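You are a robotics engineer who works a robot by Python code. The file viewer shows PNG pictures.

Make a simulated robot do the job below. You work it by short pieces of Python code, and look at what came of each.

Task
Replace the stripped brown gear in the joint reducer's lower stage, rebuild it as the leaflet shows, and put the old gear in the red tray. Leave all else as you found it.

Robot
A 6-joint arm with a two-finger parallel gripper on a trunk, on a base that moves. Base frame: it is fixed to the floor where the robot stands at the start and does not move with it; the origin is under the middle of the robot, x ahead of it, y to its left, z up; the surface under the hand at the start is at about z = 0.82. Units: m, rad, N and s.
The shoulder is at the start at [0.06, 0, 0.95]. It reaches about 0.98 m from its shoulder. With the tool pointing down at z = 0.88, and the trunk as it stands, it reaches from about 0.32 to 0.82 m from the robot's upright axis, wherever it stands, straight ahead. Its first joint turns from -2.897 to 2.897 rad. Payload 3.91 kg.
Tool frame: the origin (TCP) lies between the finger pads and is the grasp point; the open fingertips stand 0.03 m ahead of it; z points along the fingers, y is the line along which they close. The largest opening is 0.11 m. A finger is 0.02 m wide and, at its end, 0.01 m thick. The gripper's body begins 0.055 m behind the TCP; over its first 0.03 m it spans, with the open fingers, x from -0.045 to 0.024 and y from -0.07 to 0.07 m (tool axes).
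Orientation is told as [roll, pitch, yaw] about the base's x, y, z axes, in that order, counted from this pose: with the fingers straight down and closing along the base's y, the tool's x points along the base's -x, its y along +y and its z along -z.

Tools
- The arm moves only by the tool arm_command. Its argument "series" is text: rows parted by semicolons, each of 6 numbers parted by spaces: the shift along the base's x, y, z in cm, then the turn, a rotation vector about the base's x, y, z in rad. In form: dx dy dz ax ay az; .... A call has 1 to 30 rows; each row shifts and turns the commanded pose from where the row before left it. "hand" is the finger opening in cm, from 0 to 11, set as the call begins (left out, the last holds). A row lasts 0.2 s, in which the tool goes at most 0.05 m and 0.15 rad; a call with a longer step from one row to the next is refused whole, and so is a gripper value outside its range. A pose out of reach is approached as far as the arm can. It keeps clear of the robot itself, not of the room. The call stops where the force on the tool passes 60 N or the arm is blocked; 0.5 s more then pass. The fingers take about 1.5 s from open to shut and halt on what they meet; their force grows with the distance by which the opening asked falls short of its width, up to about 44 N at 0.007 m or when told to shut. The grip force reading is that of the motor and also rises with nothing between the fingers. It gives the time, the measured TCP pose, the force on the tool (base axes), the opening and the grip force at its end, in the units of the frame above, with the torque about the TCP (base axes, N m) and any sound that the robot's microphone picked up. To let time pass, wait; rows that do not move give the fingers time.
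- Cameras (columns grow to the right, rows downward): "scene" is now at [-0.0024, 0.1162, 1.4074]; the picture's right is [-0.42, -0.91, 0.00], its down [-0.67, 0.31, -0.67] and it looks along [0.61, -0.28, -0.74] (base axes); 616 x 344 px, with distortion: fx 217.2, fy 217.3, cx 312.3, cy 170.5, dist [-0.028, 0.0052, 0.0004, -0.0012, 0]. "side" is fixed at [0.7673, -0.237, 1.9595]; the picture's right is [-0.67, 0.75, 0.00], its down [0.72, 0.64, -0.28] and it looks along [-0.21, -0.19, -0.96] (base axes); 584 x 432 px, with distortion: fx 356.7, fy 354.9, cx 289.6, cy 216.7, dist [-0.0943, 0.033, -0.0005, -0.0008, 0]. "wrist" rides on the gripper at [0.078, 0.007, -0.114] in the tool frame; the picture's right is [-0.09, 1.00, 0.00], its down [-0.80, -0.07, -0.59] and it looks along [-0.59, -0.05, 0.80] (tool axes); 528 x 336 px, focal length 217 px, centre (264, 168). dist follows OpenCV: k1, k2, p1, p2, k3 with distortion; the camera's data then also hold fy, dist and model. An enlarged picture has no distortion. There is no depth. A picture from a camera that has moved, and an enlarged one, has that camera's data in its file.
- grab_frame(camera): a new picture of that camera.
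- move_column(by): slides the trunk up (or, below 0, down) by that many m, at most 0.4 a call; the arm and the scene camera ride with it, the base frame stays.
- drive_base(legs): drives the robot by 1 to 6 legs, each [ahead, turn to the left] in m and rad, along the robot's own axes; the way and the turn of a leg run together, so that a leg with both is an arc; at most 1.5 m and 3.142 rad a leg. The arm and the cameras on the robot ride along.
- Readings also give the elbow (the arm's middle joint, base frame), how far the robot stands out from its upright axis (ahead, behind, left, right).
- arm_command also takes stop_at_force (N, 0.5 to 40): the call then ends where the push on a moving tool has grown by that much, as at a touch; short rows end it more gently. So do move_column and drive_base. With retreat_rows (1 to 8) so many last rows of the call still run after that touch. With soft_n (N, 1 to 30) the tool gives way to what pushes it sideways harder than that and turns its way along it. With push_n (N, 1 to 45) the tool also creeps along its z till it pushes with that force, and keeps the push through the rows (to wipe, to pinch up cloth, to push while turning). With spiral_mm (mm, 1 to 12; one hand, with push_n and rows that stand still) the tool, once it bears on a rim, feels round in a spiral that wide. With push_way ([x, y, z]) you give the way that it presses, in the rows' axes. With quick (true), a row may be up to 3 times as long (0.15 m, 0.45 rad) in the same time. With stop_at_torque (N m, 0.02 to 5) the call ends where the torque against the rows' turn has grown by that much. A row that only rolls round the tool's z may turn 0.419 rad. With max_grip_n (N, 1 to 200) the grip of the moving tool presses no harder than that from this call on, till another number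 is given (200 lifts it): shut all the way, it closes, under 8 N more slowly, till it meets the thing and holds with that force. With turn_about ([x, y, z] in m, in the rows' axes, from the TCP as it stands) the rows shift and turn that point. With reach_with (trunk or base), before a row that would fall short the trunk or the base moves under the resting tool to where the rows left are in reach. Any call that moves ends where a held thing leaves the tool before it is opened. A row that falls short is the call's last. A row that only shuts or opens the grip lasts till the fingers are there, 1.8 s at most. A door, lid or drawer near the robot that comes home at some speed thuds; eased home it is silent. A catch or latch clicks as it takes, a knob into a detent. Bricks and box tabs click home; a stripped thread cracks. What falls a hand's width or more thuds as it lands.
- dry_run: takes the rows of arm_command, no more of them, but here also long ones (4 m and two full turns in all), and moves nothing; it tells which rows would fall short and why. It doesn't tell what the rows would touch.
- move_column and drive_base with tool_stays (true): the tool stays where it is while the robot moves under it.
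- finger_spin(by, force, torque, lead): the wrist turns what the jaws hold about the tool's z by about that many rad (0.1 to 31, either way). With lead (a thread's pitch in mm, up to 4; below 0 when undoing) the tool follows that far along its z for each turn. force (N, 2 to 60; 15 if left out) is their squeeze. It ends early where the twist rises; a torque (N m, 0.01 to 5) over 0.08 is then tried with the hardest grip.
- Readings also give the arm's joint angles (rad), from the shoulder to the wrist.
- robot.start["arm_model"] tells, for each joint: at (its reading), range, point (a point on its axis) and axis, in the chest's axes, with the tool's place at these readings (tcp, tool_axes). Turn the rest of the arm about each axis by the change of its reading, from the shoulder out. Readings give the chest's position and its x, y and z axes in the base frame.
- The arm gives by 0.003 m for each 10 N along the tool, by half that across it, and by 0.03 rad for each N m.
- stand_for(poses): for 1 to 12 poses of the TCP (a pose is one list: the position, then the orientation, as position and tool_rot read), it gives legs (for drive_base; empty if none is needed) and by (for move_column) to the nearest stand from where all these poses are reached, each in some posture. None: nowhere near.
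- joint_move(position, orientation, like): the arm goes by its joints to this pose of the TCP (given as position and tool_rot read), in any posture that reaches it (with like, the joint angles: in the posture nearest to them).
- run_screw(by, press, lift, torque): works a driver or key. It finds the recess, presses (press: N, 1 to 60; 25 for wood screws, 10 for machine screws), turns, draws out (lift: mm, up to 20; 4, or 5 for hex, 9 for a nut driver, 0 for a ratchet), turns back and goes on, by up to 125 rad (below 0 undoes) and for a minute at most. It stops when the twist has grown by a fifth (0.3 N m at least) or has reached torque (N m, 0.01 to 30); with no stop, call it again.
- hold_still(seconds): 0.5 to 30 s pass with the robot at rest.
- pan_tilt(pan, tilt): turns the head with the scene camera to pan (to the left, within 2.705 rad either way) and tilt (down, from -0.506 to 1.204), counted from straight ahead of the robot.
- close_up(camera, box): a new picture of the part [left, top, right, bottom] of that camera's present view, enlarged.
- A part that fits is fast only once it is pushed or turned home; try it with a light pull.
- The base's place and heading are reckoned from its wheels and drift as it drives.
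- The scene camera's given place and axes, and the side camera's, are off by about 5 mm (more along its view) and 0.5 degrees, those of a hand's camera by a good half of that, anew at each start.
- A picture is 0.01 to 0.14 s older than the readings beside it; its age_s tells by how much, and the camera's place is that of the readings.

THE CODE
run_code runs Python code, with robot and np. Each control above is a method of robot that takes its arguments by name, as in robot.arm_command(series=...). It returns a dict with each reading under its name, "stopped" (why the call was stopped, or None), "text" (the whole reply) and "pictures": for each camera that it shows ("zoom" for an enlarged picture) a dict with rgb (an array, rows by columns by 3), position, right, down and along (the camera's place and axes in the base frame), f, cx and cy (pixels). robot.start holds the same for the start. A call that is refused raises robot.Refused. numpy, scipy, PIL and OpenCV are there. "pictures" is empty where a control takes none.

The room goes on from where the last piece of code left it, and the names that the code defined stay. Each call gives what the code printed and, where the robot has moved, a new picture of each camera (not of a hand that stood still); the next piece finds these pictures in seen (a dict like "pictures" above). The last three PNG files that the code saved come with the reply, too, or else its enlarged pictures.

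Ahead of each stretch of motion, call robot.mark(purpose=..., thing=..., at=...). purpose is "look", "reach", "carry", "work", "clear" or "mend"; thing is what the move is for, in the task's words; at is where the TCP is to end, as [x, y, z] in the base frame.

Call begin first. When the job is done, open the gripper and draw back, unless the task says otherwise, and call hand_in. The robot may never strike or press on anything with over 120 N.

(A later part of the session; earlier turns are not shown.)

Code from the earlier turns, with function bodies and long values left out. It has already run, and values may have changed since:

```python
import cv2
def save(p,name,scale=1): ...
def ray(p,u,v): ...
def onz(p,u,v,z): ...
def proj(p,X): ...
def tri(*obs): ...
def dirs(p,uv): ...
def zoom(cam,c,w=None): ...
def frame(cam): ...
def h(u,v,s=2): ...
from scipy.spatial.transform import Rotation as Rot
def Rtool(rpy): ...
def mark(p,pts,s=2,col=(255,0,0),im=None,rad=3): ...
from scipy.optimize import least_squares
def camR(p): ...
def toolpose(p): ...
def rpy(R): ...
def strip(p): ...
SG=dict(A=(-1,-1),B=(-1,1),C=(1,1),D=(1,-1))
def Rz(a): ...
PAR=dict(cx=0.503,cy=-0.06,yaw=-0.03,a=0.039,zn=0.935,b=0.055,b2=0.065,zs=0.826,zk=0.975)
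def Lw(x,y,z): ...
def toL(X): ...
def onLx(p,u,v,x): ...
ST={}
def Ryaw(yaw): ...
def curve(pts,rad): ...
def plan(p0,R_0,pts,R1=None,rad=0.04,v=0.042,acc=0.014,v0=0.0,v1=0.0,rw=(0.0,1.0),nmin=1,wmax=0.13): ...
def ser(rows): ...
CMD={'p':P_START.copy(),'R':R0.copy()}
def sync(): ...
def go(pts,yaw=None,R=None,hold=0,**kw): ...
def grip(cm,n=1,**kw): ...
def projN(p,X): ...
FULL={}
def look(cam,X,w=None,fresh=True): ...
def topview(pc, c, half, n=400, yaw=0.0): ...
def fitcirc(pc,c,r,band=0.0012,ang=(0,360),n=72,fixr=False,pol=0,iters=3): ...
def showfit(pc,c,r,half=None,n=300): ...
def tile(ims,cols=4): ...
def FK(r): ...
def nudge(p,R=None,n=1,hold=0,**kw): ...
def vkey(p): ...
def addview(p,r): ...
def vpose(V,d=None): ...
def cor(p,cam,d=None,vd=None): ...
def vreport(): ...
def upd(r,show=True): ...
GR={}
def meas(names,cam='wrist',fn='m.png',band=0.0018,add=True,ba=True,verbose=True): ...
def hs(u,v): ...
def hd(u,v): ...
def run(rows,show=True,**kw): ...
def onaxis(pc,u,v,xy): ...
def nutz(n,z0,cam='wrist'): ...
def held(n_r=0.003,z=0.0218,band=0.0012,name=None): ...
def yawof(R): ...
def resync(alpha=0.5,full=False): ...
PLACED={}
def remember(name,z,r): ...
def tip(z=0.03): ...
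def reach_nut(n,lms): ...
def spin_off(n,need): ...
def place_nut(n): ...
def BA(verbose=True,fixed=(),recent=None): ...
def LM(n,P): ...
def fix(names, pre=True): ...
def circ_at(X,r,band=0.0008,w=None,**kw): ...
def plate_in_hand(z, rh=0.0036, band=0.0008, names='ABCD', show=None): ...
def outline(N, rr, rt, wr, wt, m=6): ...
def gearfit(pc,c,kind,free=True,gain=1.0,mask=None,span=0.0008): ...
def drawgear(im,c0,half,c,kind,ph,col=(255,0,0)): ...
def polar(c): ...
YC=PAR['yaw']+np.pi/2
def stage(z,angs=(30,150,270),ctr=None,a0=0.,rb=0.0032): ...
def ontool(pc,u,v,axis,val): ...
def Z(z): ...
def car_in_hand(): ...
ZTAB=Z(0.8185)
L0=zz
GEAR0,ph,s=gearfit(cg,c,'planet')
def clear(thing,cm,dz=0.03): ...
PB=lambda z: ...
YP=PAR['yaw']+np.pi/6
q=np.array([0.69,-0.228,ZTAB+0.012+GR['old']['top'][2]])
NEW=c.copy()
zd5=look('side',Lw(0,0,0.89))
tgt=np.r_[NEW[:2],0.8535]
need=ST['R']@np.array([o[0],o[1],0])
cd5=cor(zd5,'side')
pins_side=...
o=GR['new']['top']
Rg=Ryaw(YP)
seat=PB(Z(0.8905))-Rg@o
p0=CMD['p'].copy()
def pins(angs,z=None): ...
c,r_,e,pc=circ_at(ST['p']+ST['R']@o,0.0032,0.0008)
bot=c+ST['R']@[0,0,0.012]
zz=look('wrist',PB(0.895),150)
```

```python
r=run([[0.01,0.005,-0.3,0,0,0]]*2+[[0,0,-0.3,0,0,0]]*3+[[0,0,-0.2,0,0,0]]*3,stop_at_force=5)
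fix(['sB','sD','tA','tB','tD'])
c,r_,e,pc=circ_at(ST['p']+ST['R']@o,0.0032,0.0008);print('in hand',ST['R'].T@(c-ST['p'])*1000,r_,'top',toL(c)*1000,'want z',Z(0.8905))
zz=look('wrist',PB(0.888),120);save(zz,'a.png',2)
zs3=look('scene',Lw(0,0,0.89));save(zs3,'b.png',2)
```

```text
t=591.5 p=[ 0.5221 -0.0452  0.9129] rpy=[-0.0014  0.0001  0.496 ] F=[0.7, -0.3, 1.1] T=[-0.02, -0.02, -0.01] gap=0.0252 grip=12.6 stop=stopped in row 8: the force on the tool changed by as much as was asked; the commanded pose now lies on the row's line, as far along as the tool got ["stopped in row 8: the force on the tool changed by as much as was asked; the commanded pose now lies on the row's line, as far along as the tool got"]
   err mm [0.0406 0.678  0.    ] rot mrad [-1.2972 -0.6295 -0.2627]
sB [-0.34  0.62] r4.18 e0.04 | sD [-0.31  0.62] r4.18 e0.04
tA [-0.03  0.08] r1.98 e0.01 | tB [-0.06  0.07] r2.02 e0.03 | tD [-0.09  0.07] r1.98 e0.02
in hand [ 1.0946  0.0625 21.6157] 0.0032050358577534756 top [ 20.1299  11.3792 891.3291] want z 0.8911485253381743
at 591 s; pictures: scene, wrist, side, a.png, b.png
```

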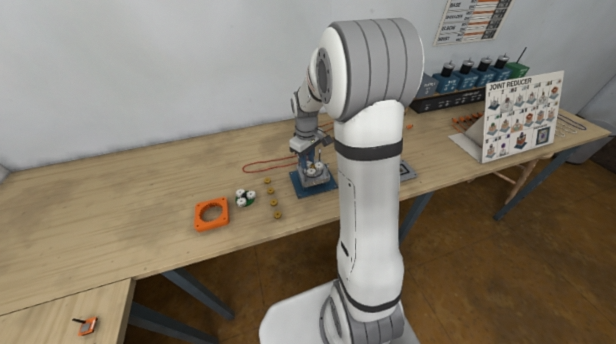

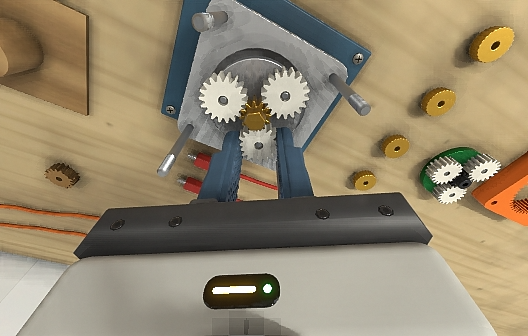

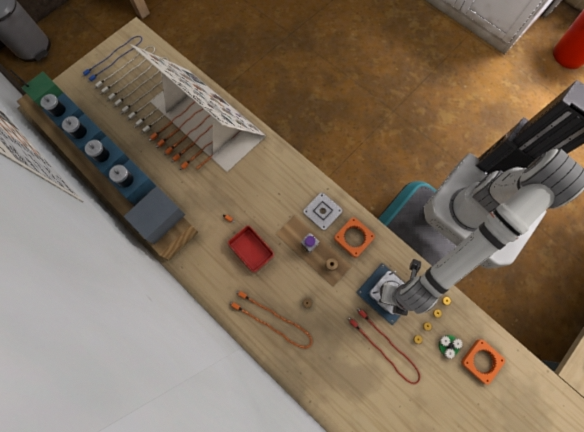

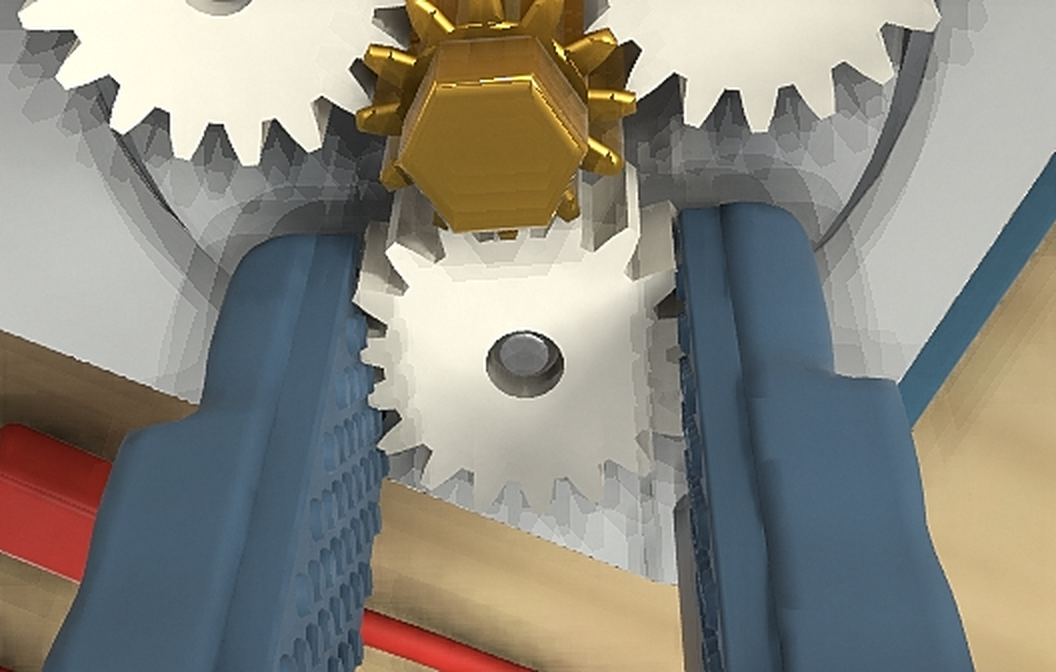

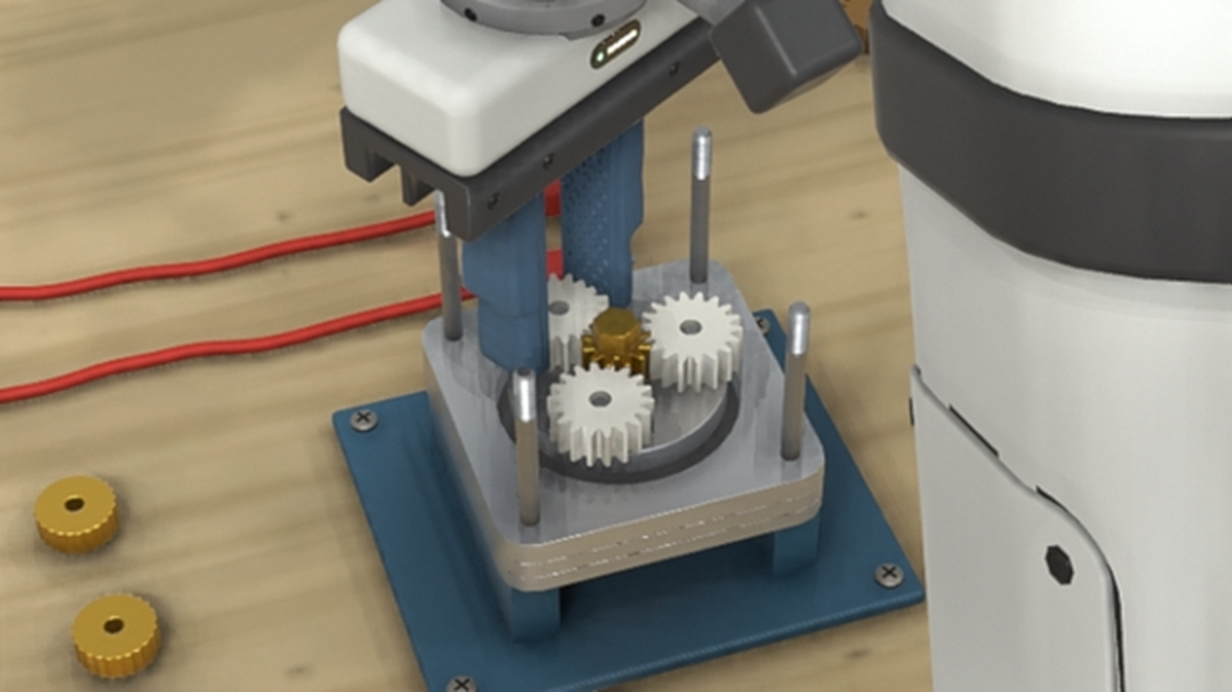

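```python
robot.mark(purpose="clear",thing="new gear",at=(ST['p']+[0,0,0.06]).tolist())
grip(4.2,show=False)
fix(['sB','sD','tA','tB','tD'])
P=stage(Z(0.8905));print(toL(P.mean(0))*1000)
go(CMD['p']+[0,0,0.062],acc=0.016)
pl=PLACED['ring1'];tgt=pl['p']+pl['R']@np.array([pl['ct'][0],pl['ct'][1],0])+[0,0,0.0005]
robot.mark(purpose="reach",thing="lower ring",at=tgt.tolist())
resync(0.4);p0=CMD['p'].copy()
go([[tgt[0],tgt[1],0.975],tgt],rad=0.085,yaw=YC,rw=(0.0,0.8),hand=11)
FULL['wrist']=frame('wrist')
zt=ST['p'][2]-(ZTAB+0.021)
ct,th,s_=plate_in_hand(zt,rh=0.00335,band=0.002,show='m.png');print(zt)
```

```text
sB [-0.42  0.54] r4.18 e0.05 | sD [-0.43  0.6 ] r4.18 e0.05
tA [-0.03  0.1 ] r1.98 e0.01 | tB [-0.06  0.08] r2.02 e0.03 | tD [-0.09  0.08] r1.98 e0.02
   pl 30 [0.71 0.13] 3.21 0.02
   pl 150 [0.44 0.27] 3.21 0.02
   pl 270 [0.14 0.14] 3.21 0.02
[  0.4245   0.1898 891.1345]
t=593.4 p=[ 0.5206 -0.0463  0.9762] rpy=[-0.0015 -0.0004  0.4956] F=[-0.3, -0.1, -0.3] T=[-0.05, -0.06, 0.01] gap=0.0423 grip=0.1 stop=None []
   err mm [-1.4438 -0.3749  1.2302] rot mrad [-1.1637 -1.0665 -0.6961]
t=596.7 p=[0.4698 0.2952 0.8566] rpy=[ 0.0001 -0.0013  1.5469] F=[0.1, -0.2, 0.5] T=[0.0, 0.01, -0.01] gap=0.1099 grip=0.0 stop=None []
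   err mm [-0.1749  0.5665  0.4101] rot mrad [1.3336 0.1038 3.8198]
   A [0.82 0.12 0.  ] 3.36 0.02
   B [0.47 0.45 0.  ] 3.36 0.02
   C [0.13 0.11 0.  ] 3.35 0.02
   D [ 0.51 -0.22  0.  ] 3.34 0.02
  centre [0.4821 0.1142] turn 0.0044649795697067575 scale 1.004210567251812
0.016482731094339176
at 597 s; pictures: scene, wrist, side, m.png
```

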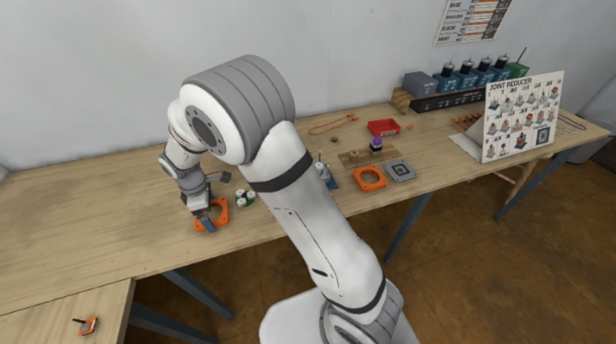

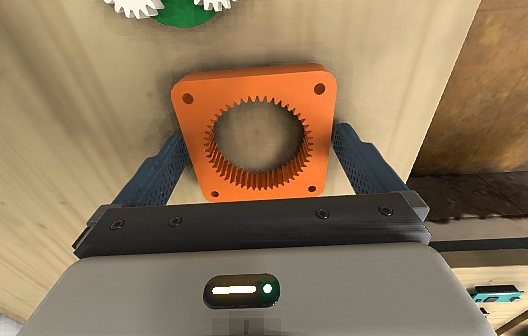

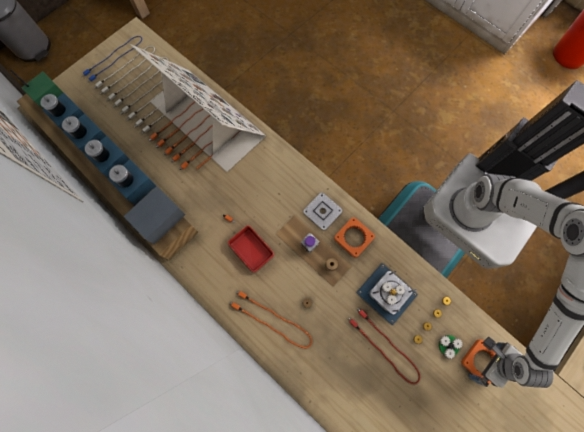

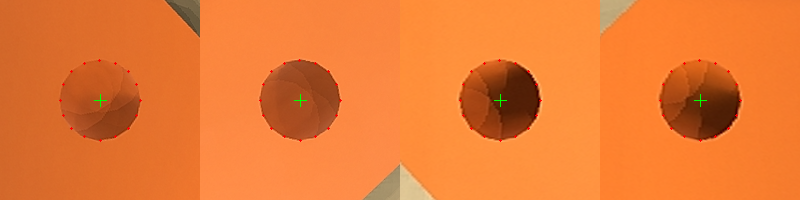

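```python
def plate_pose(z,rh,band=0.0012,names='ABCD'):
    FULL['wrist']=frame('wrist');rays=[];Q=[]
    for n in names:
        q=np.array([-SG[n][0]*0.039,SG[n][1]*0.039,0]);X=ST['p']+ST['R']@(q+[0,0,z])
        c,r_,e,pc=circ_at(X,rh,band)
        if e<0.0001 and abs(r_-rh)<0.0002:
            o,d=ray(pc,*proj(pc,c));rays.append((ST['R'].T@(o-ST['p']),ST['R'].T@d));Q.append(q)
        else: print('  bad',n,r_,e)
    def res(x):
        R=Rot.from_rotvec(x[3:]).as_matrix();out=[]
        for (o,d),q in zip(rays,Q):
            v=x[:3]+R@q-o;out+=list((v-d*(v@d))/0.00004)
        return np.r_[out,x[3:5]/0.004,(x[2]-z)/0.002]
    s=least_squares(res,[0,0,z,0,0,0],x_scale=1e-3)
    print('  plate in hand',np.round(s.x[:3]*1000,2),'rot mrad',np.round(s.x[3:]*1000,1),'rms',round(float(np.sqrt((s.fun[:-3]**2).mean())),2))
    return s.x[:3],Rot.from_rotvec(s.x[3:]).as_matrix()
def plate_err(ph,th):
    # bottom centre of the held plate against the stud axis; turn needed (base axes)
    t,Rh=ph;Rw=ST['R']@Rh;bot=ST['p']+ST['R']@t+Rw@[0,0,th]
    k=round((yawof(Rw)-PAR['yaw'])/(np.pi/2));rv=Rot.from_matrix(Ryaw(PAR['yaw']+k*np.pi/2)@Rw.T).as_rotvec()
    d=np.r_[Lw(0,0,0)[:2]-bot[:2],0];print('  bottom z',round(bot[2],4),'need mm',np.round(d*1000,2),'turn mrad',np.round(rv*1000,1))
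    return d,rv,bot
def carry_plate(thing,ph,th,seatz,yaw,lift,hover=0.005):
    t,Rh=ph;Rg=Ryaw(yaw)@Rh.T
    off=Rg@(t+Rh@[0,0,th]);seat=Lw(0,0,seatz)-off;hov=Lw(0,0,PAR['zt']+hover)-off
    robot.mark(purpose="carry",thing=thing,at=seat.tolist())
    resync(0.4);p0=CMD['p'].copy()
    go([[p0[0],p0[1],hov[2]+lift],[hov[0],hov[1],hov[2]+lift],hov],rad=[0.07,0.018],R=Rg)
grip(0,n=3,max_grip_n=30)
ph=plate_pose(0.016,0.00335)
carry_plate("lower ring",ph,0.021,Z(0.8705),YC,0.018)
fix(['sA','sD'])
ph=plate_pose(ph[0][2],0.00335)
d,rv,bot=plate_err(ph,0.021)
pp=pins((30,150))
zs3=look('scene',Lw(0,0,0.92));save(zs3,'b.png',2)
```

```text
t=598.5 p=[0.4703 0.2954 0.8567] rpy=[ 0.0008 -0.0013  1.5471] F=[0.0, 0.5, -0.4] T=[0.0, 0.02, -0.01] gap=0.0974 grip=29.2 stop=None ['mean force: [-0.11, -0.15, 0.13]']
   err mm [0.2957 0.7831 0.4945] rot mrad [1.2785 0.7757 3.9981]
  plate in hand [ 0.73  0.06 15.87] rot mrad [-0.7  0.1  3. ] rms 0.03
t=602.0 p=[ 0.5015 -0.0569  0.9708] rpy=[ 0.0016 -0.0009  1.5475] F=[0.7, 0.4, -1.1] T=[-0.02, 0.02, 0.0] gap=0.0974 grip=28.4 stop=None []
   err mm [ 0.3818 -0.5264 -1.308 ] rot mrad [0.7961 2.2664 1.4389]
sA [-0.47  0.35] r4.17 e0.04 | sD [-0.26  0.33] r4.18 e0.04
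  plate in hand [ 0.73  0.06 15.85] rot mrad [-0.8  0.3  3. ] rms 0.1
  bottom z 0.9337 need mm [-0.63  0.78  0.  ] turn mrad [-0.5 -2.2 -1. ]
   pin 30 [0.41 0.02] 0.07
   pin 150 [0.34 0.4 ] 0.021
at 602 s; pictures: scene, wrist, side, b.png
```

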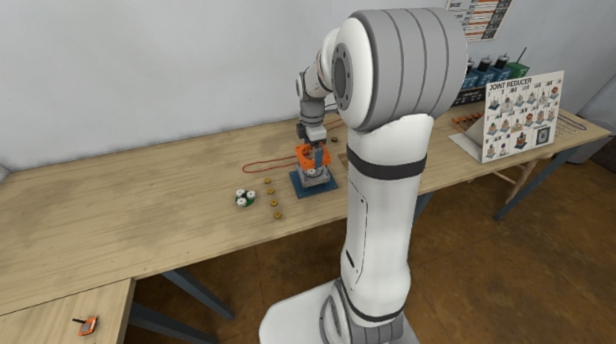

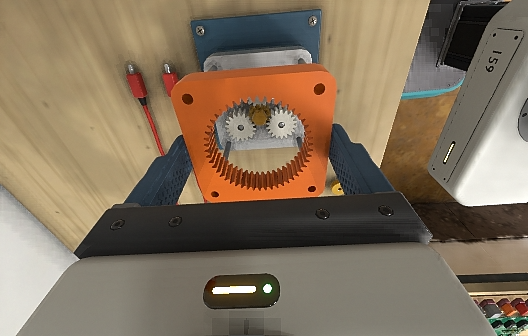

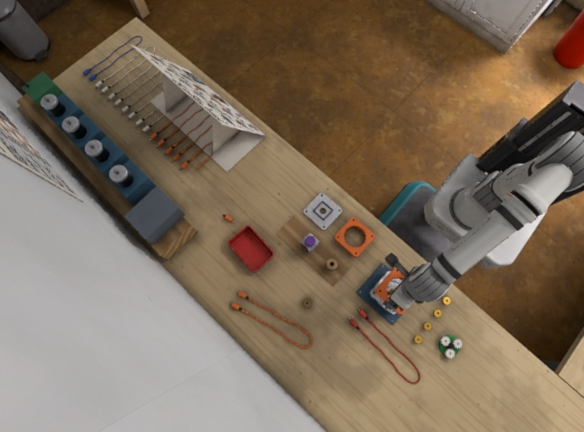

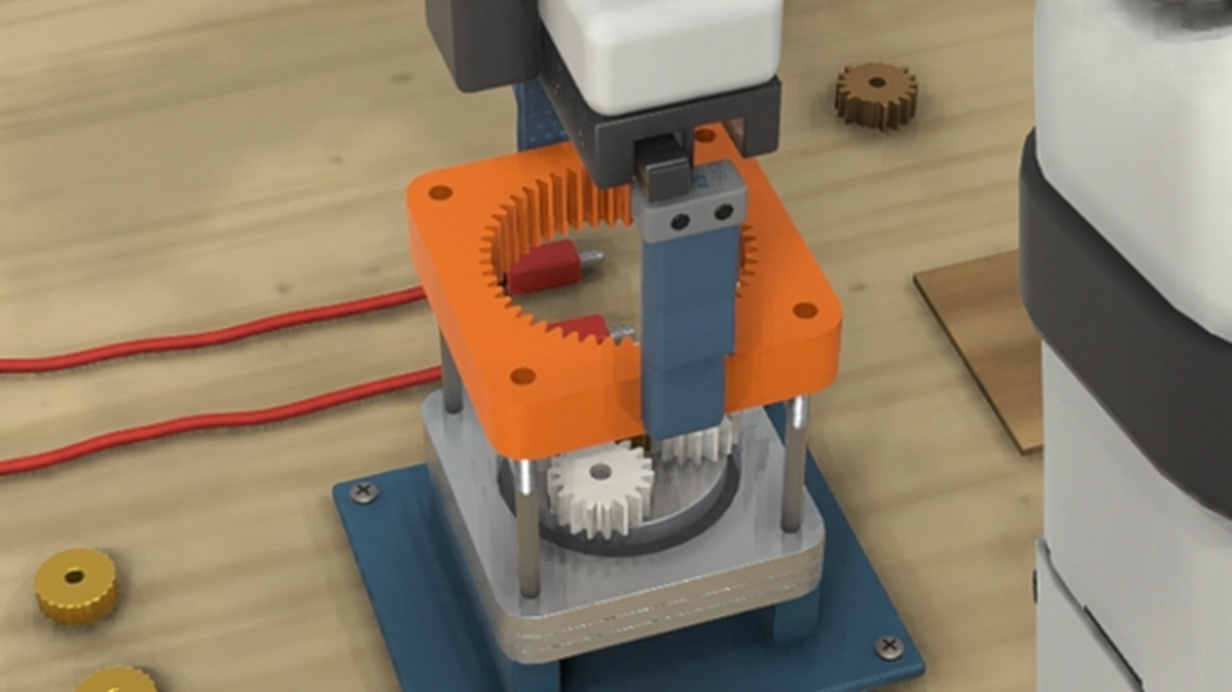

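```python
def lower(d,rv,depth,force=8,over=0.003,first=0.0005,slow=0.004):
    rows=[np.r_[d[:2]*100,-first*100,rv]]+[np.array([0,0,-0.2,0,0,0.])]*int(round(slow/0.002))
    rest=depth-first-slow-0.003;n=max(int(np.ceil(rest/0.005)),1)
    if rest>0: rows+=[np.array([0,0,-rest/n*100,0,0,0])]*n
    rows+=[np.array([0,0,-0.2,0,0,0.])]*int(np.ceil((0.003+over+min(rest,0))/0.002))
    return run(rows,stop_at_force=force)
r=lower(d,rv*0.7,bot[2]-Z(0.8705),force=8,slow=0.006)
fix(['sA','sD','tA','tD'])
ph2=(ph[0],ph[1]);d,rv,bot=plate_err(ph2,0.021);print('seat',Z(0.8705))
zs3=look('scene',Lw(0,0,0.90));save(zs3,'b.png',2)
zz=look('wrist',Lw(0,0,0.89),170);save(zz,'a.png',2)
```

```text
t=605.9 p=[ 0.5009 -0.0558  0.9078] rpy=[-0.0006 -0.0008  1.546 ] F=[-1.6, -4.1, 2.2] T=[0.0, 0.0, -0.02] gap=0.0974 grip=28.6 stop=None []
   err mm [ 0.4508 -0.2384  1.325 ] rot mrad [1.0178 1.6174 0.7007]
sA [-0.57  0.18] r4.16 e0.03 | sD [-0.84  0.15] r4.16 e0.04
tA [ 0.01 -0.2 ] r1.98 e0.02 | tD [-0.11 -0.2 ] r1.99 e0.02
  bottom z 0.8714 need mm [-0.48 -0.46  0.  ] turn mrad [ 0.3 -0.1  0.2]
seat 0.8711548116740759
at 606 s; pictures: scene, wrist, side, b.png, a.png
```

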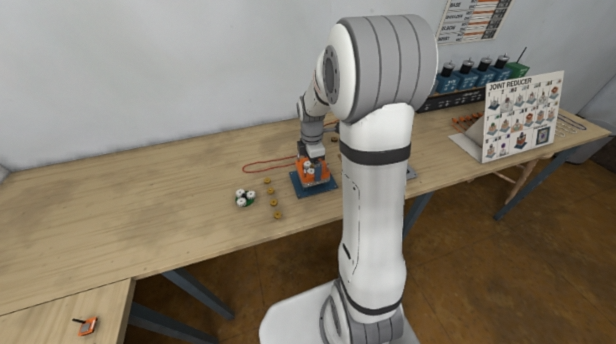

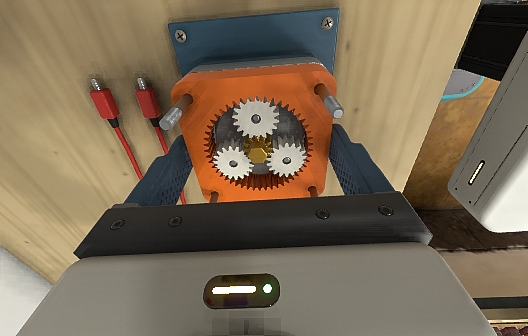

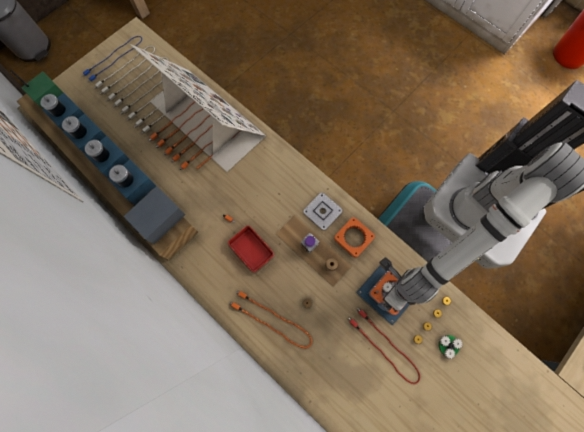

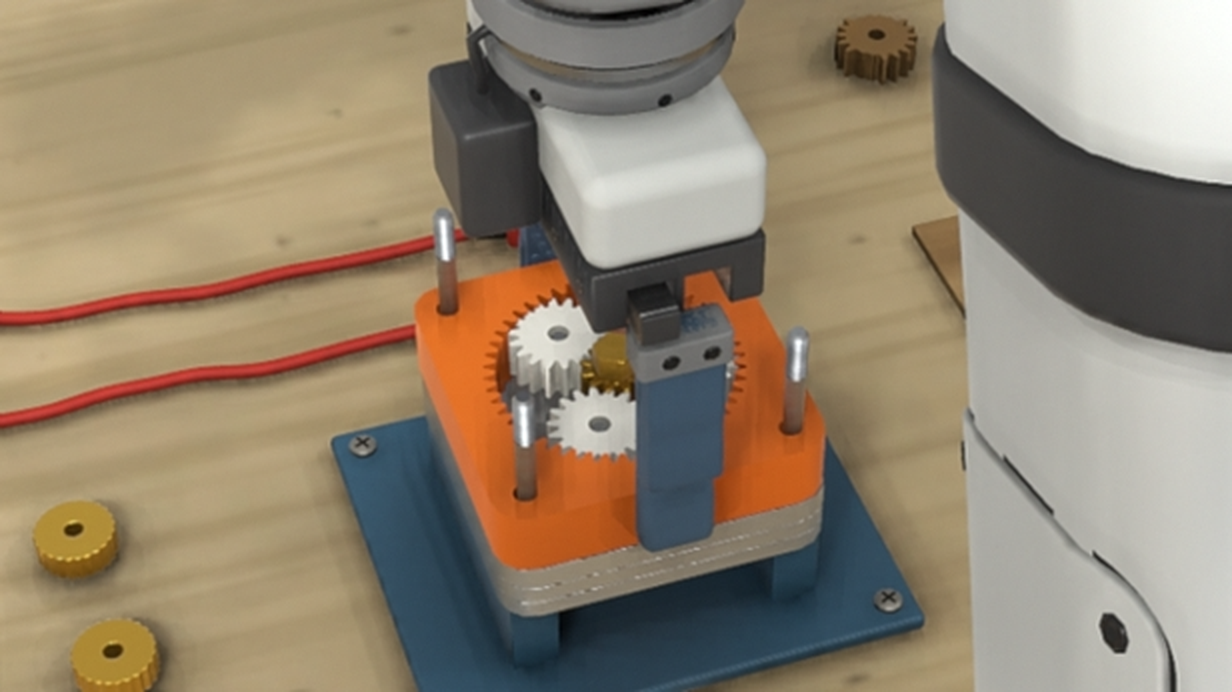

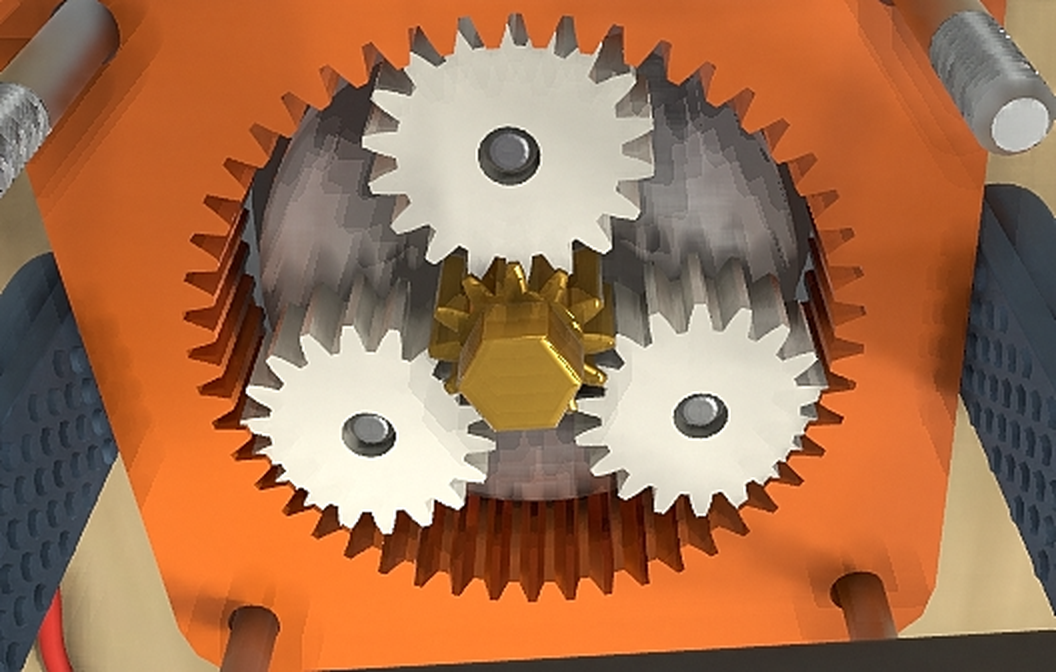

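```python
robot.mark(purpose="clear",thing="lower ring",at=(ST['p']+[0,0,0.06]).tolist())
grip(11)
fix(['sA','sD','tA','tD'])
zz=look('wrist',Lw(0,0,0.895),88);L1=zz
ims=[]
for p in (L0,L1):
    im=topview(cor(p,'wrist'),Lw(0,0,Z(0.8985)),0.012,600,PAR['yaw']).copy()
    pts=np.array([[300-0.5-np.sin(a)*7.3*25,300-0.5-np.cos(a)*7.3*25] for a in np.radians(np.arange(0,360,60))])
    cv2.polylines(im,[np.round(pts).astype(np.int32)],True,(255,0,0),1);ims.append(im)
save(tile(ims),'a.png')
P=stage(Z(0.8905));print(toL(P.mean(0))*1000)
c,ph_,s=gearfit(cor(look('wrist',Lw(0,0,0.892),170),'wrist'),Lw(0,0,Z(0.8915)),'ringgap');print(toL(c)*1000,ph_,s)
```

```text
t=606.9 p=[ 0.5012 -0.056   0.9081] rpy=[-0.0003 -0.0017  1.546 ] F=[1.3, 0.1, 0.2] T=[0.01, -0.03, 0.01] gap=0.11 grip=0.1 stop=None ['mean force: [0.19, 0.0, -0.26]']
   err mm [ 0.7074 -0.3761  1.5581] rot mrad [1.9143 1.8311 0.6951]
sA [-0.52  0.06] r4.17 e0.03 | sD [-0.68 -0.02] r4.17 e0.04
tA [-0.02 -0.12] r1.98 e0.02 | tD [-0.07 -0.16] r1.99 e0.02
   pl 30 [0.61 0.18] 3.21 0.02
   pl 150 [0.42 0.37] 3.21 0.02
   pl 270 [0.11 0.2 ] 3.21 0.02
[  0.369    0.2595 891.1514]
[  0.5531   0.5053 892.1514] 3.720995552019121 0.5726900349623152
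at 607 s; pictures: scene, wrist, side, a.png
```

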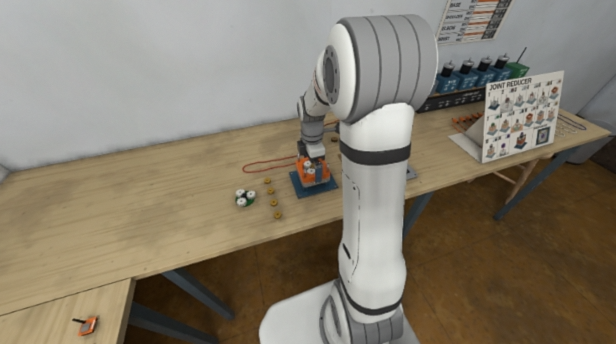

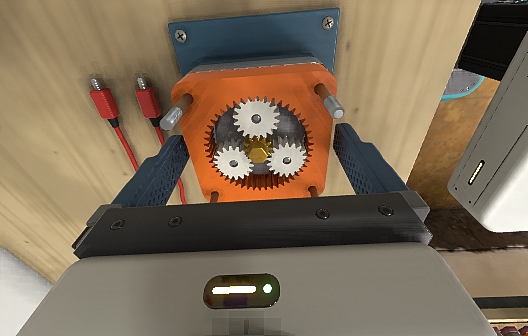

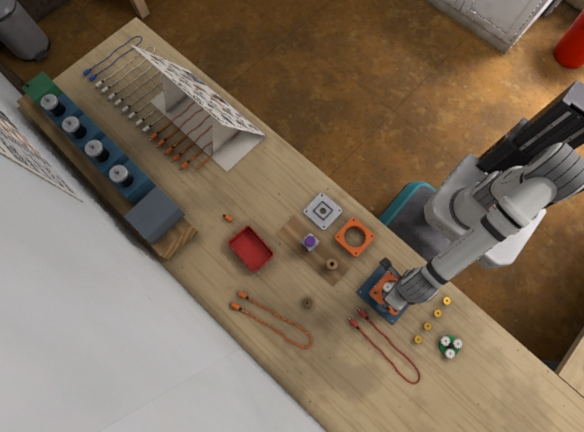

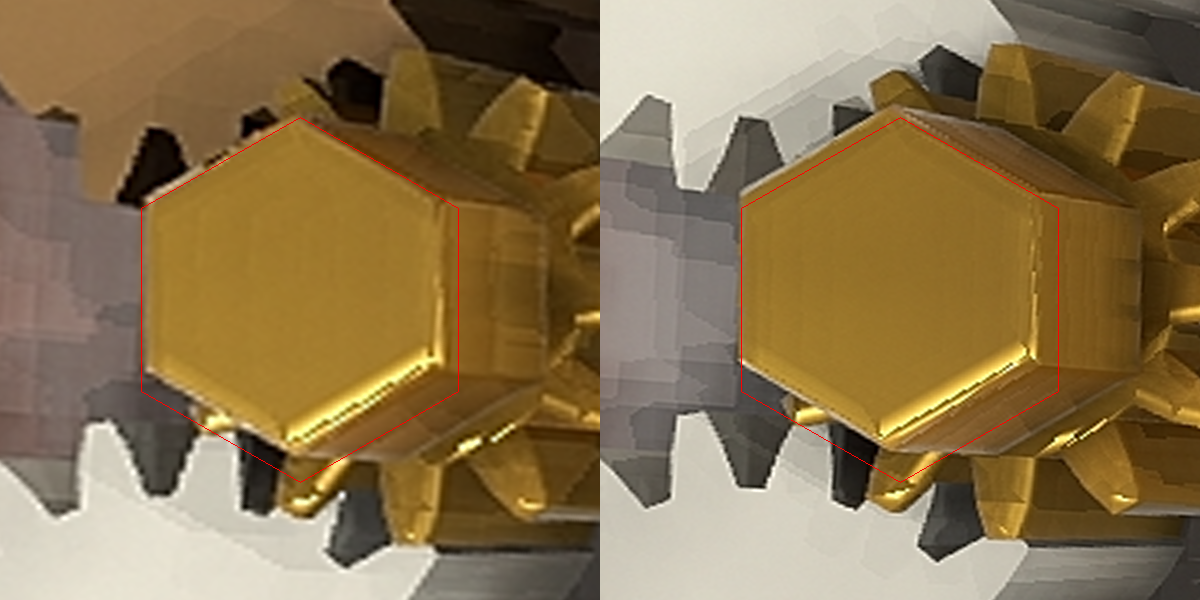

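```python
pl=PLACED['car'];cc=np.mean(pl['pl'],0)
tgt=cc-Ryaw(YC)@np.array([-0.0083,0,0.0123])+[0,0,0.003]
robot.mark(purpose="reach",thing="green carrier with its planets",at=tgt.tolist())
resync(0.5);p0=CMD['p'].copy()
go([[p0[0],p0[1],0.982],[tgt[0],tgt[1],0.982],tgt],rad=[0.025,0.08],yaw=YC)
CARQ=np.array([[-0.01125,-0.019486,0],[-0.01125,0.019486,0],[0.0225,0,0]])
def car_pose(t0,band=0.0012):
    FULL['wrist']=frame('wrist');rays=[]
    for q in CARQ:
        X=ST['p']+ST['R']@(t0+q);c,r_,e,pc=circ_at(X,0.0032,band)
        if e>0.0001: print('  bad',r_,e)
        o,d=ray(pc,*proj(pc,c));rays.append((ST['R'].T@(o-ST['p']),ST['R'].T@d))
    def res(x):
        R=Rz(x[3]);out=[]
        for (o,d),q in zip(rays,CARQ):
            v=x[:3]+R@q-o;out+=list((v-d*(v@d))/0.0002)
        return np.r_[out,(x[2]-t0[2])/0.001]
    s=least_squares(res,np.r_[t0,0],x_scale=1e-3);print('  carrier in tool',np.round(s.x*1000,2),np.round(np.abs(s.fun).max(),2))
    return s.x
print(GR['car']['pl'])
x=car_pose(ST['R'].T@(cc-ST['p']),0.002);print(ST['R'].T@(cc-ST['p']),ST['p'],pl['p'])
zd6=look('side',Lw(0,0,0.895));cd6=cor(zd6,'side')
im=topview(cd6,Lw(0,0,Z(0.8985)),0.012,600,PAR['yaw']).copy()
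pts=np.array([[300-0.5-np.sin(a)*6.93*25,300-0.5-np.cos(a)*6.93*25] for a in np.radians(np.arange(0,360,60))])
cv2.polylines(im,[np.round(pts).astype(np.int32)],True,(255,0,0),1)
save(tile([im,topview(cd6,Lw(0,0,Z(0.8915)),0.055,600,PAR['yaw'])]),'a.png')
print([np.round(toL(fitcirc(cd6,LM('t'+n,PAR),0.002,band=0.0008)[0])*1000,2) for n in 'ABCD'])
```

```text
t=609.9 p=[0.5003 0.1794 0.8524] rpy=[ 0.0001 -0.0001  1.5454] F=[0.5, 0.2, -0.8] T=[-0.01, 0.01, 0.0] gap=0.11 grip=0.1 stop=None []
   err mm [ 0.4034 -0.8809 -1.1133] rot mrad [0.1083 0.1008 2.3765]
[array([-0.0196, -0.0197,  0.0123]), array([-0.0197,  0.0194,  0.0123]), array([0.0141, 0.    , 0.0123])]
  carrier in tool [-8.72  0.4  14.02 -1.13] 0.47
[-0.0092  0.0004  0.0142] [0.5003 0.1794 0.8524] [0.5002 0.1804 0.8505]
[array([-38.99, -38.97, 930.25]), array([-38.98,  39.14, 930.25]), array([ 38.72,  39.4 , 930.25]), array([ 38.99, -38.87, 930.25])]
at 610 s; pictures: scene, wrist, side, a.png
```

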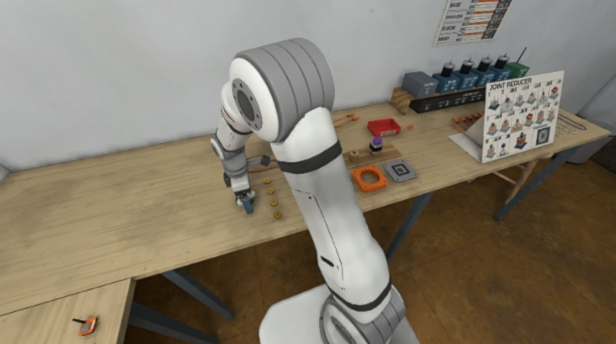

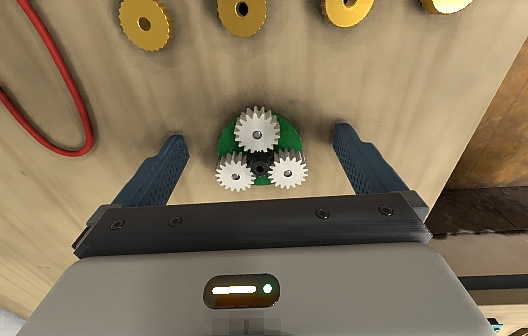

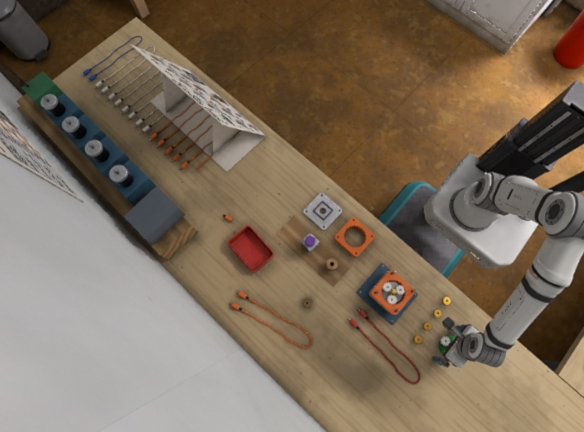

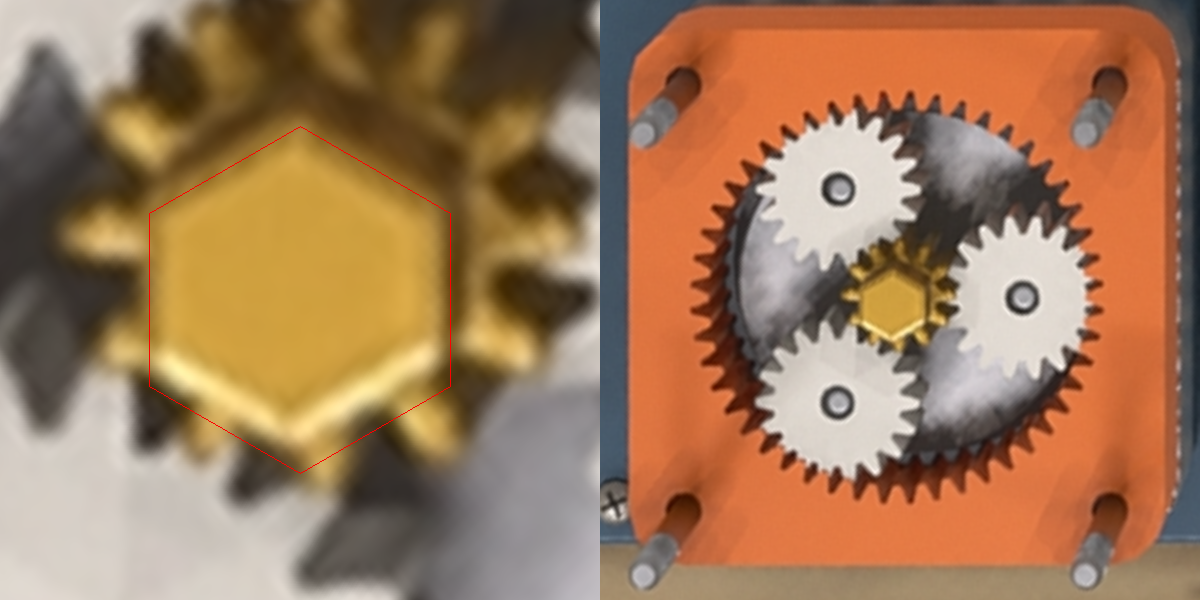

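```python
need=ST['R']@(x[:3]-np.array([-0.0084,0,0.0127]))
run([np.r_[need*100*[0.8,0.8,0.9],0,0,0]],hand=7.2)
x=car_pose(np.array([-0.0084,0,0.0127]),0.0015)
if 0.0118<x[2]<0.0138 and -0.0096<x[0]<-0.0073:
    grip(0,n=3,max_grip_n=20)
    x=car_pose(x[:3],0.0015)
zz=look('wrist',ST['p']+ST['R']@[-0.008,0,0.02],160);save(zz,'a.png',2)
```

```text
t=611.1 p=[0.4999 0.1806 0.8518] rpy=[ 0.0002 -0.      1.5462] F=[-1.0, 0.1, 0.2] T=[-0.02, -0.04, -0.04] gap=0.0752 grip=0.1 stop=None []
   err mm [ 0.2407  0.0232 -0.5122] rot mrad [0.0125 0.1788 3.172 ]
  carrier in tool [-7.74  0.04 12.56 -1.21] 0.46
t=612.4 p=[0.4999 0.1799 0.8509] rpy=[0.0008 0.0002 1.5473] F=[-0.1, 0.1, 0.0] T=[-0.02, -0.02, 0.01] gap=0.0631 grip=22.0 stop=None ['mean force: [-0.03, 0.04, 0.25]']
   err mm [ 0.3029 -0.6568 -1.5103] rot mrad [-0.1544  0.8354  4.193 ]
  carrier in tool [-8.33  0.14 12.28  0.82] 0.52
at 612 s; pictures: scene, wrist, side, a.png
```

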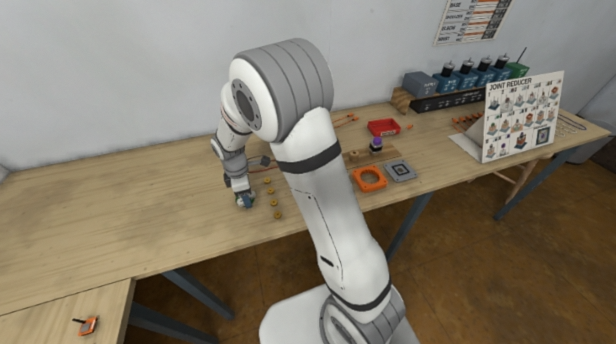

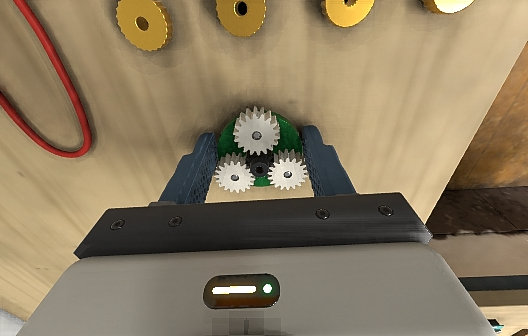

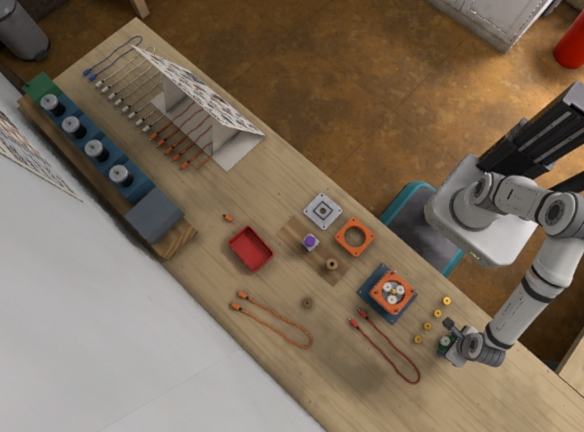

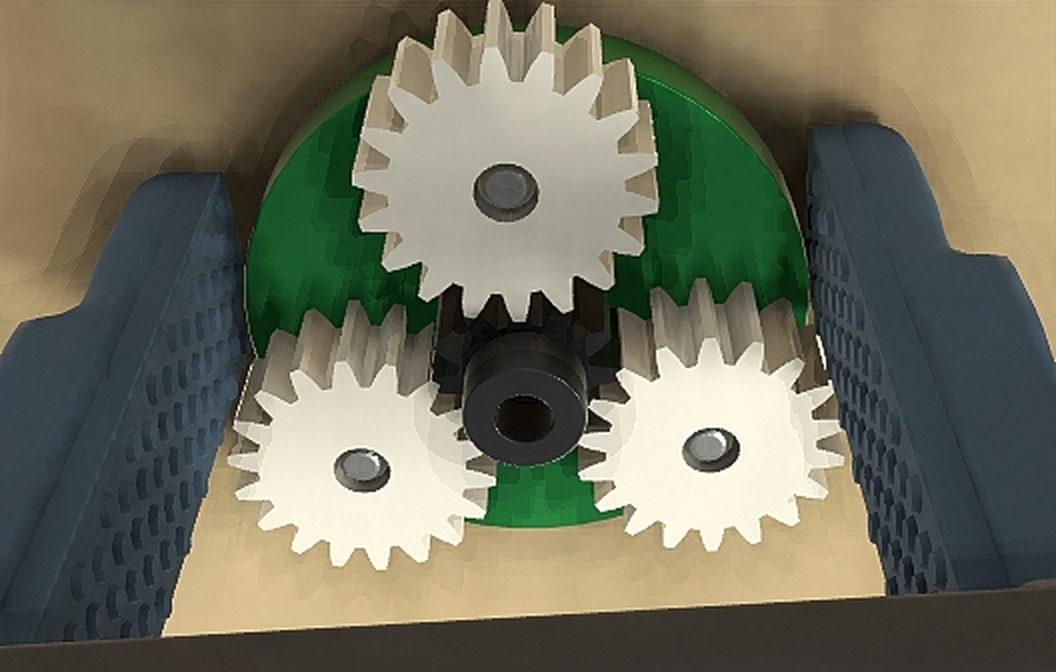

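```python
Rg=Ryaw(YC)
SUN=np.array([0.00085,0.00035])
seat=Lw(SUN[0],SUN[1],Z(0.9113))-Rg@x[:3]
robot.mark(purpose="carry",thing="green carrier with its planets",at=seat.tolist())
resync(0.5);p0=CMD['p'].copy()
go([[p0[0],p0[1],0.982],[seat[0],seat[1],0.982],seat+[0,0,0.0105]],rad=[0.07,0.02],yaw=YC,v=0.036,acc=0.010)
fix(['sA','sD','tA','tD'])
x=car_pose(x[:3],0.001)
bot=ST['p']+ST['R']@(x[:3]+[0,0,0.018]);print('bottom',toL(bot)*1000,'yaw err',yawof(ST['R'])-x[3]-YC,rpy(ST['R']))
zz=look('wrist',Lw(0,0,0.905),180);save(zz,'a.png',2)
```

```text
t=615.7 p=[ 0.5021 -0.0659  0.9342] rpy=[0.0009 0.0005 1.5464] F=[-0.3, 0.5, -1.5] T=[0.01, -0.03, 0.02] gap=0.0631 grip=21.1 stop=None []
   err mm [ 0.3078 -0.8072 -0.5513] rot mrad [-0.4541  0.8935  3.3218]
sA [-0.66 -0.09] r4.15 e0.04 | sD [-1.05 -0.12] r4.15 e0.04
tA [-0.01 -0.13] r1.98 e0.02 | tD [-0.19 -0.11] r2.00 e0.03
  carrier in tool [-8.23  0.08 11.99  3.15] 0.46
bottom [  1.9973  -0.4611 904.8078] yaw err 0.00028359283336421015 [0.0009 0.0007 1.5465]
at 616 s; pictures: scene, wrist, side, a.png
```

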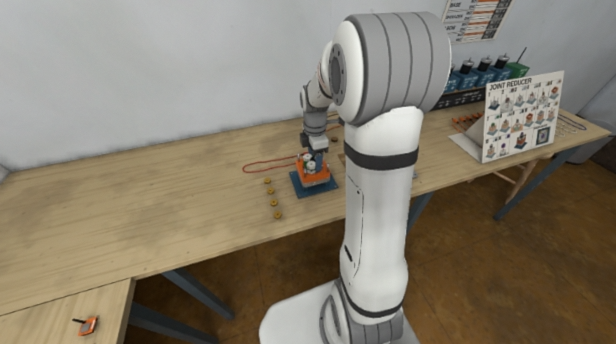

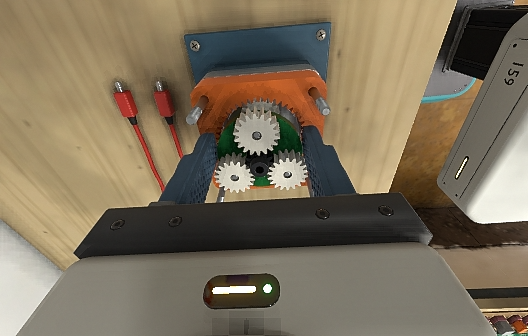

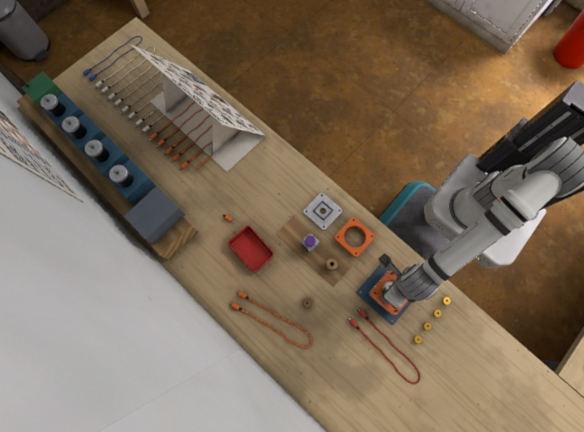

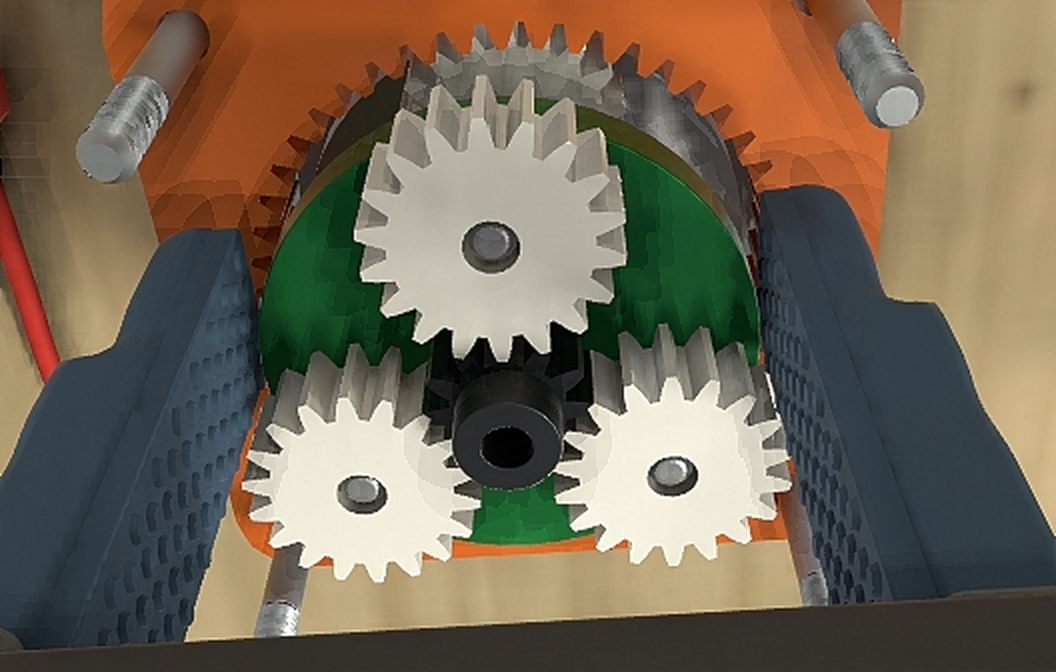

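```python
def car_ctr(z=0.0123):
    FULL['wrist']=frame('wrist');out=[]
    for q in CARQ:
        X=ST['p']+ST['R']@(np.array([-0.0084,0,z+0.001])+q);c,r_,e,pc=circ_at(X,0.002,0.0006,fixr=True);out.append(ST['R'].T@(c-ST['p']))
    out=np.array(out);print('  pins',np.round((out-CARQ)*1000,2).tolist());return out.mean(0)-[0,0,0.001]
tc=car_ctr()
bot=ST['p']+ST['R']@(tc+[0,0,0.018]);d=Lw(SUN[0],SUN[1],0)-bot;print(toL(bot)*1000,d[:2]*1000)
run([[d[0]*90,d[1]*90,-0.3,0,0,0]])
fix(['sA','sD','tA','tD'])
bot=ST['p']+ST['R']@(tc+[0,0,0.018]);d=Lw(SUN[0],SUN[1],0)-bot;print(toL(bot)*1000,d[:2]*1000)
r=lower(d*0.7,np.zeros(3),bot[2]-Z(0.8933),force=4,over=0.002,first=0.0003,slow=0.004)
fix(['sA','sD','tA','tD'])
tc2=car_ctr();top=ST['p']+ST['R']@tc2;print('top',toL(top)*1000,'want',Z(0.9113))
zz=look('wrist',Lw(0,0,0.90),160);save(zz,'a.png',2)
zs4=look('scene',Lw(0,0,0.90));save(zs4,'b.png',2)
```

```text
pins [[-8.37, -0.11, 13.3], [-8.61, 0.0, 13.3], [-8.45, 0.12, 13.3]]
[  2.0757  -0.2136 904.4995] [-1.2098  0.5971]
t=616.3 p=[ 0.5017 -0.0657  0.931 ] rpy=[ 0.0017 -0.0002  1.5467] F=[0.6, 0.0, -1.6] T=[0.02, -0.02, 0.02] gap=0.0631 grip=22.1 stop=None []
   err mm [ 1.0251 -1.1003 -0.749 ] rot mrad [0.2309 1.7207 3.6296]
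sA [-0.09 -0.01] r4.16 e0.04 | sD [-0.18 -0.02] r4.17 e0.04
tA [ 0.02 -0.07] r1.98 e0.01 | tD [-0.01 -0.07] r1.99 e0.02
[  0.9801  -0.0015 900.8222] [-0.1203  0.3549]
t=618.2 p=[ 0.5023 -0.0638  0.9242] rpy=[ 0.0017 -0.001   1.5468] F=[0.4, 0.0, -1.3] T=[0.01, -0.02, 0.01] gap=0.0631 grip=21.2 stop=stopped in row 6: the force on the tool changed by as much as was asked; the commanded pose now lies on the row's line, as far along as the tool got ["stopped in row 6: the force on the tool changed by as much as was asked; the commanded pose now lies on the row's line, as far along as the tool got"]
   err mm [1.7161 0.5623 0.    ] rot mrad [0.9992 1.7122 3.6995]
sA [0.77 0.4 ] r4.18 e0.04 | sD [0.68 0.41] r4.16 e0.04
tA [ 0.1  -0.11] r1.98 e0.02 | tD [ 0.06 -0.13] r1.99 e0.02
  pins [[-8.38, -0.1, 13.3], [-8.62, 0.01, 13.3], [-8.46, 0.12, 13.3]]
top [  0.7337   1.5494 911.9881] want 0.9119257234302578
at 618 s; pictures: scene, wrist, side, a.png, b.png
```

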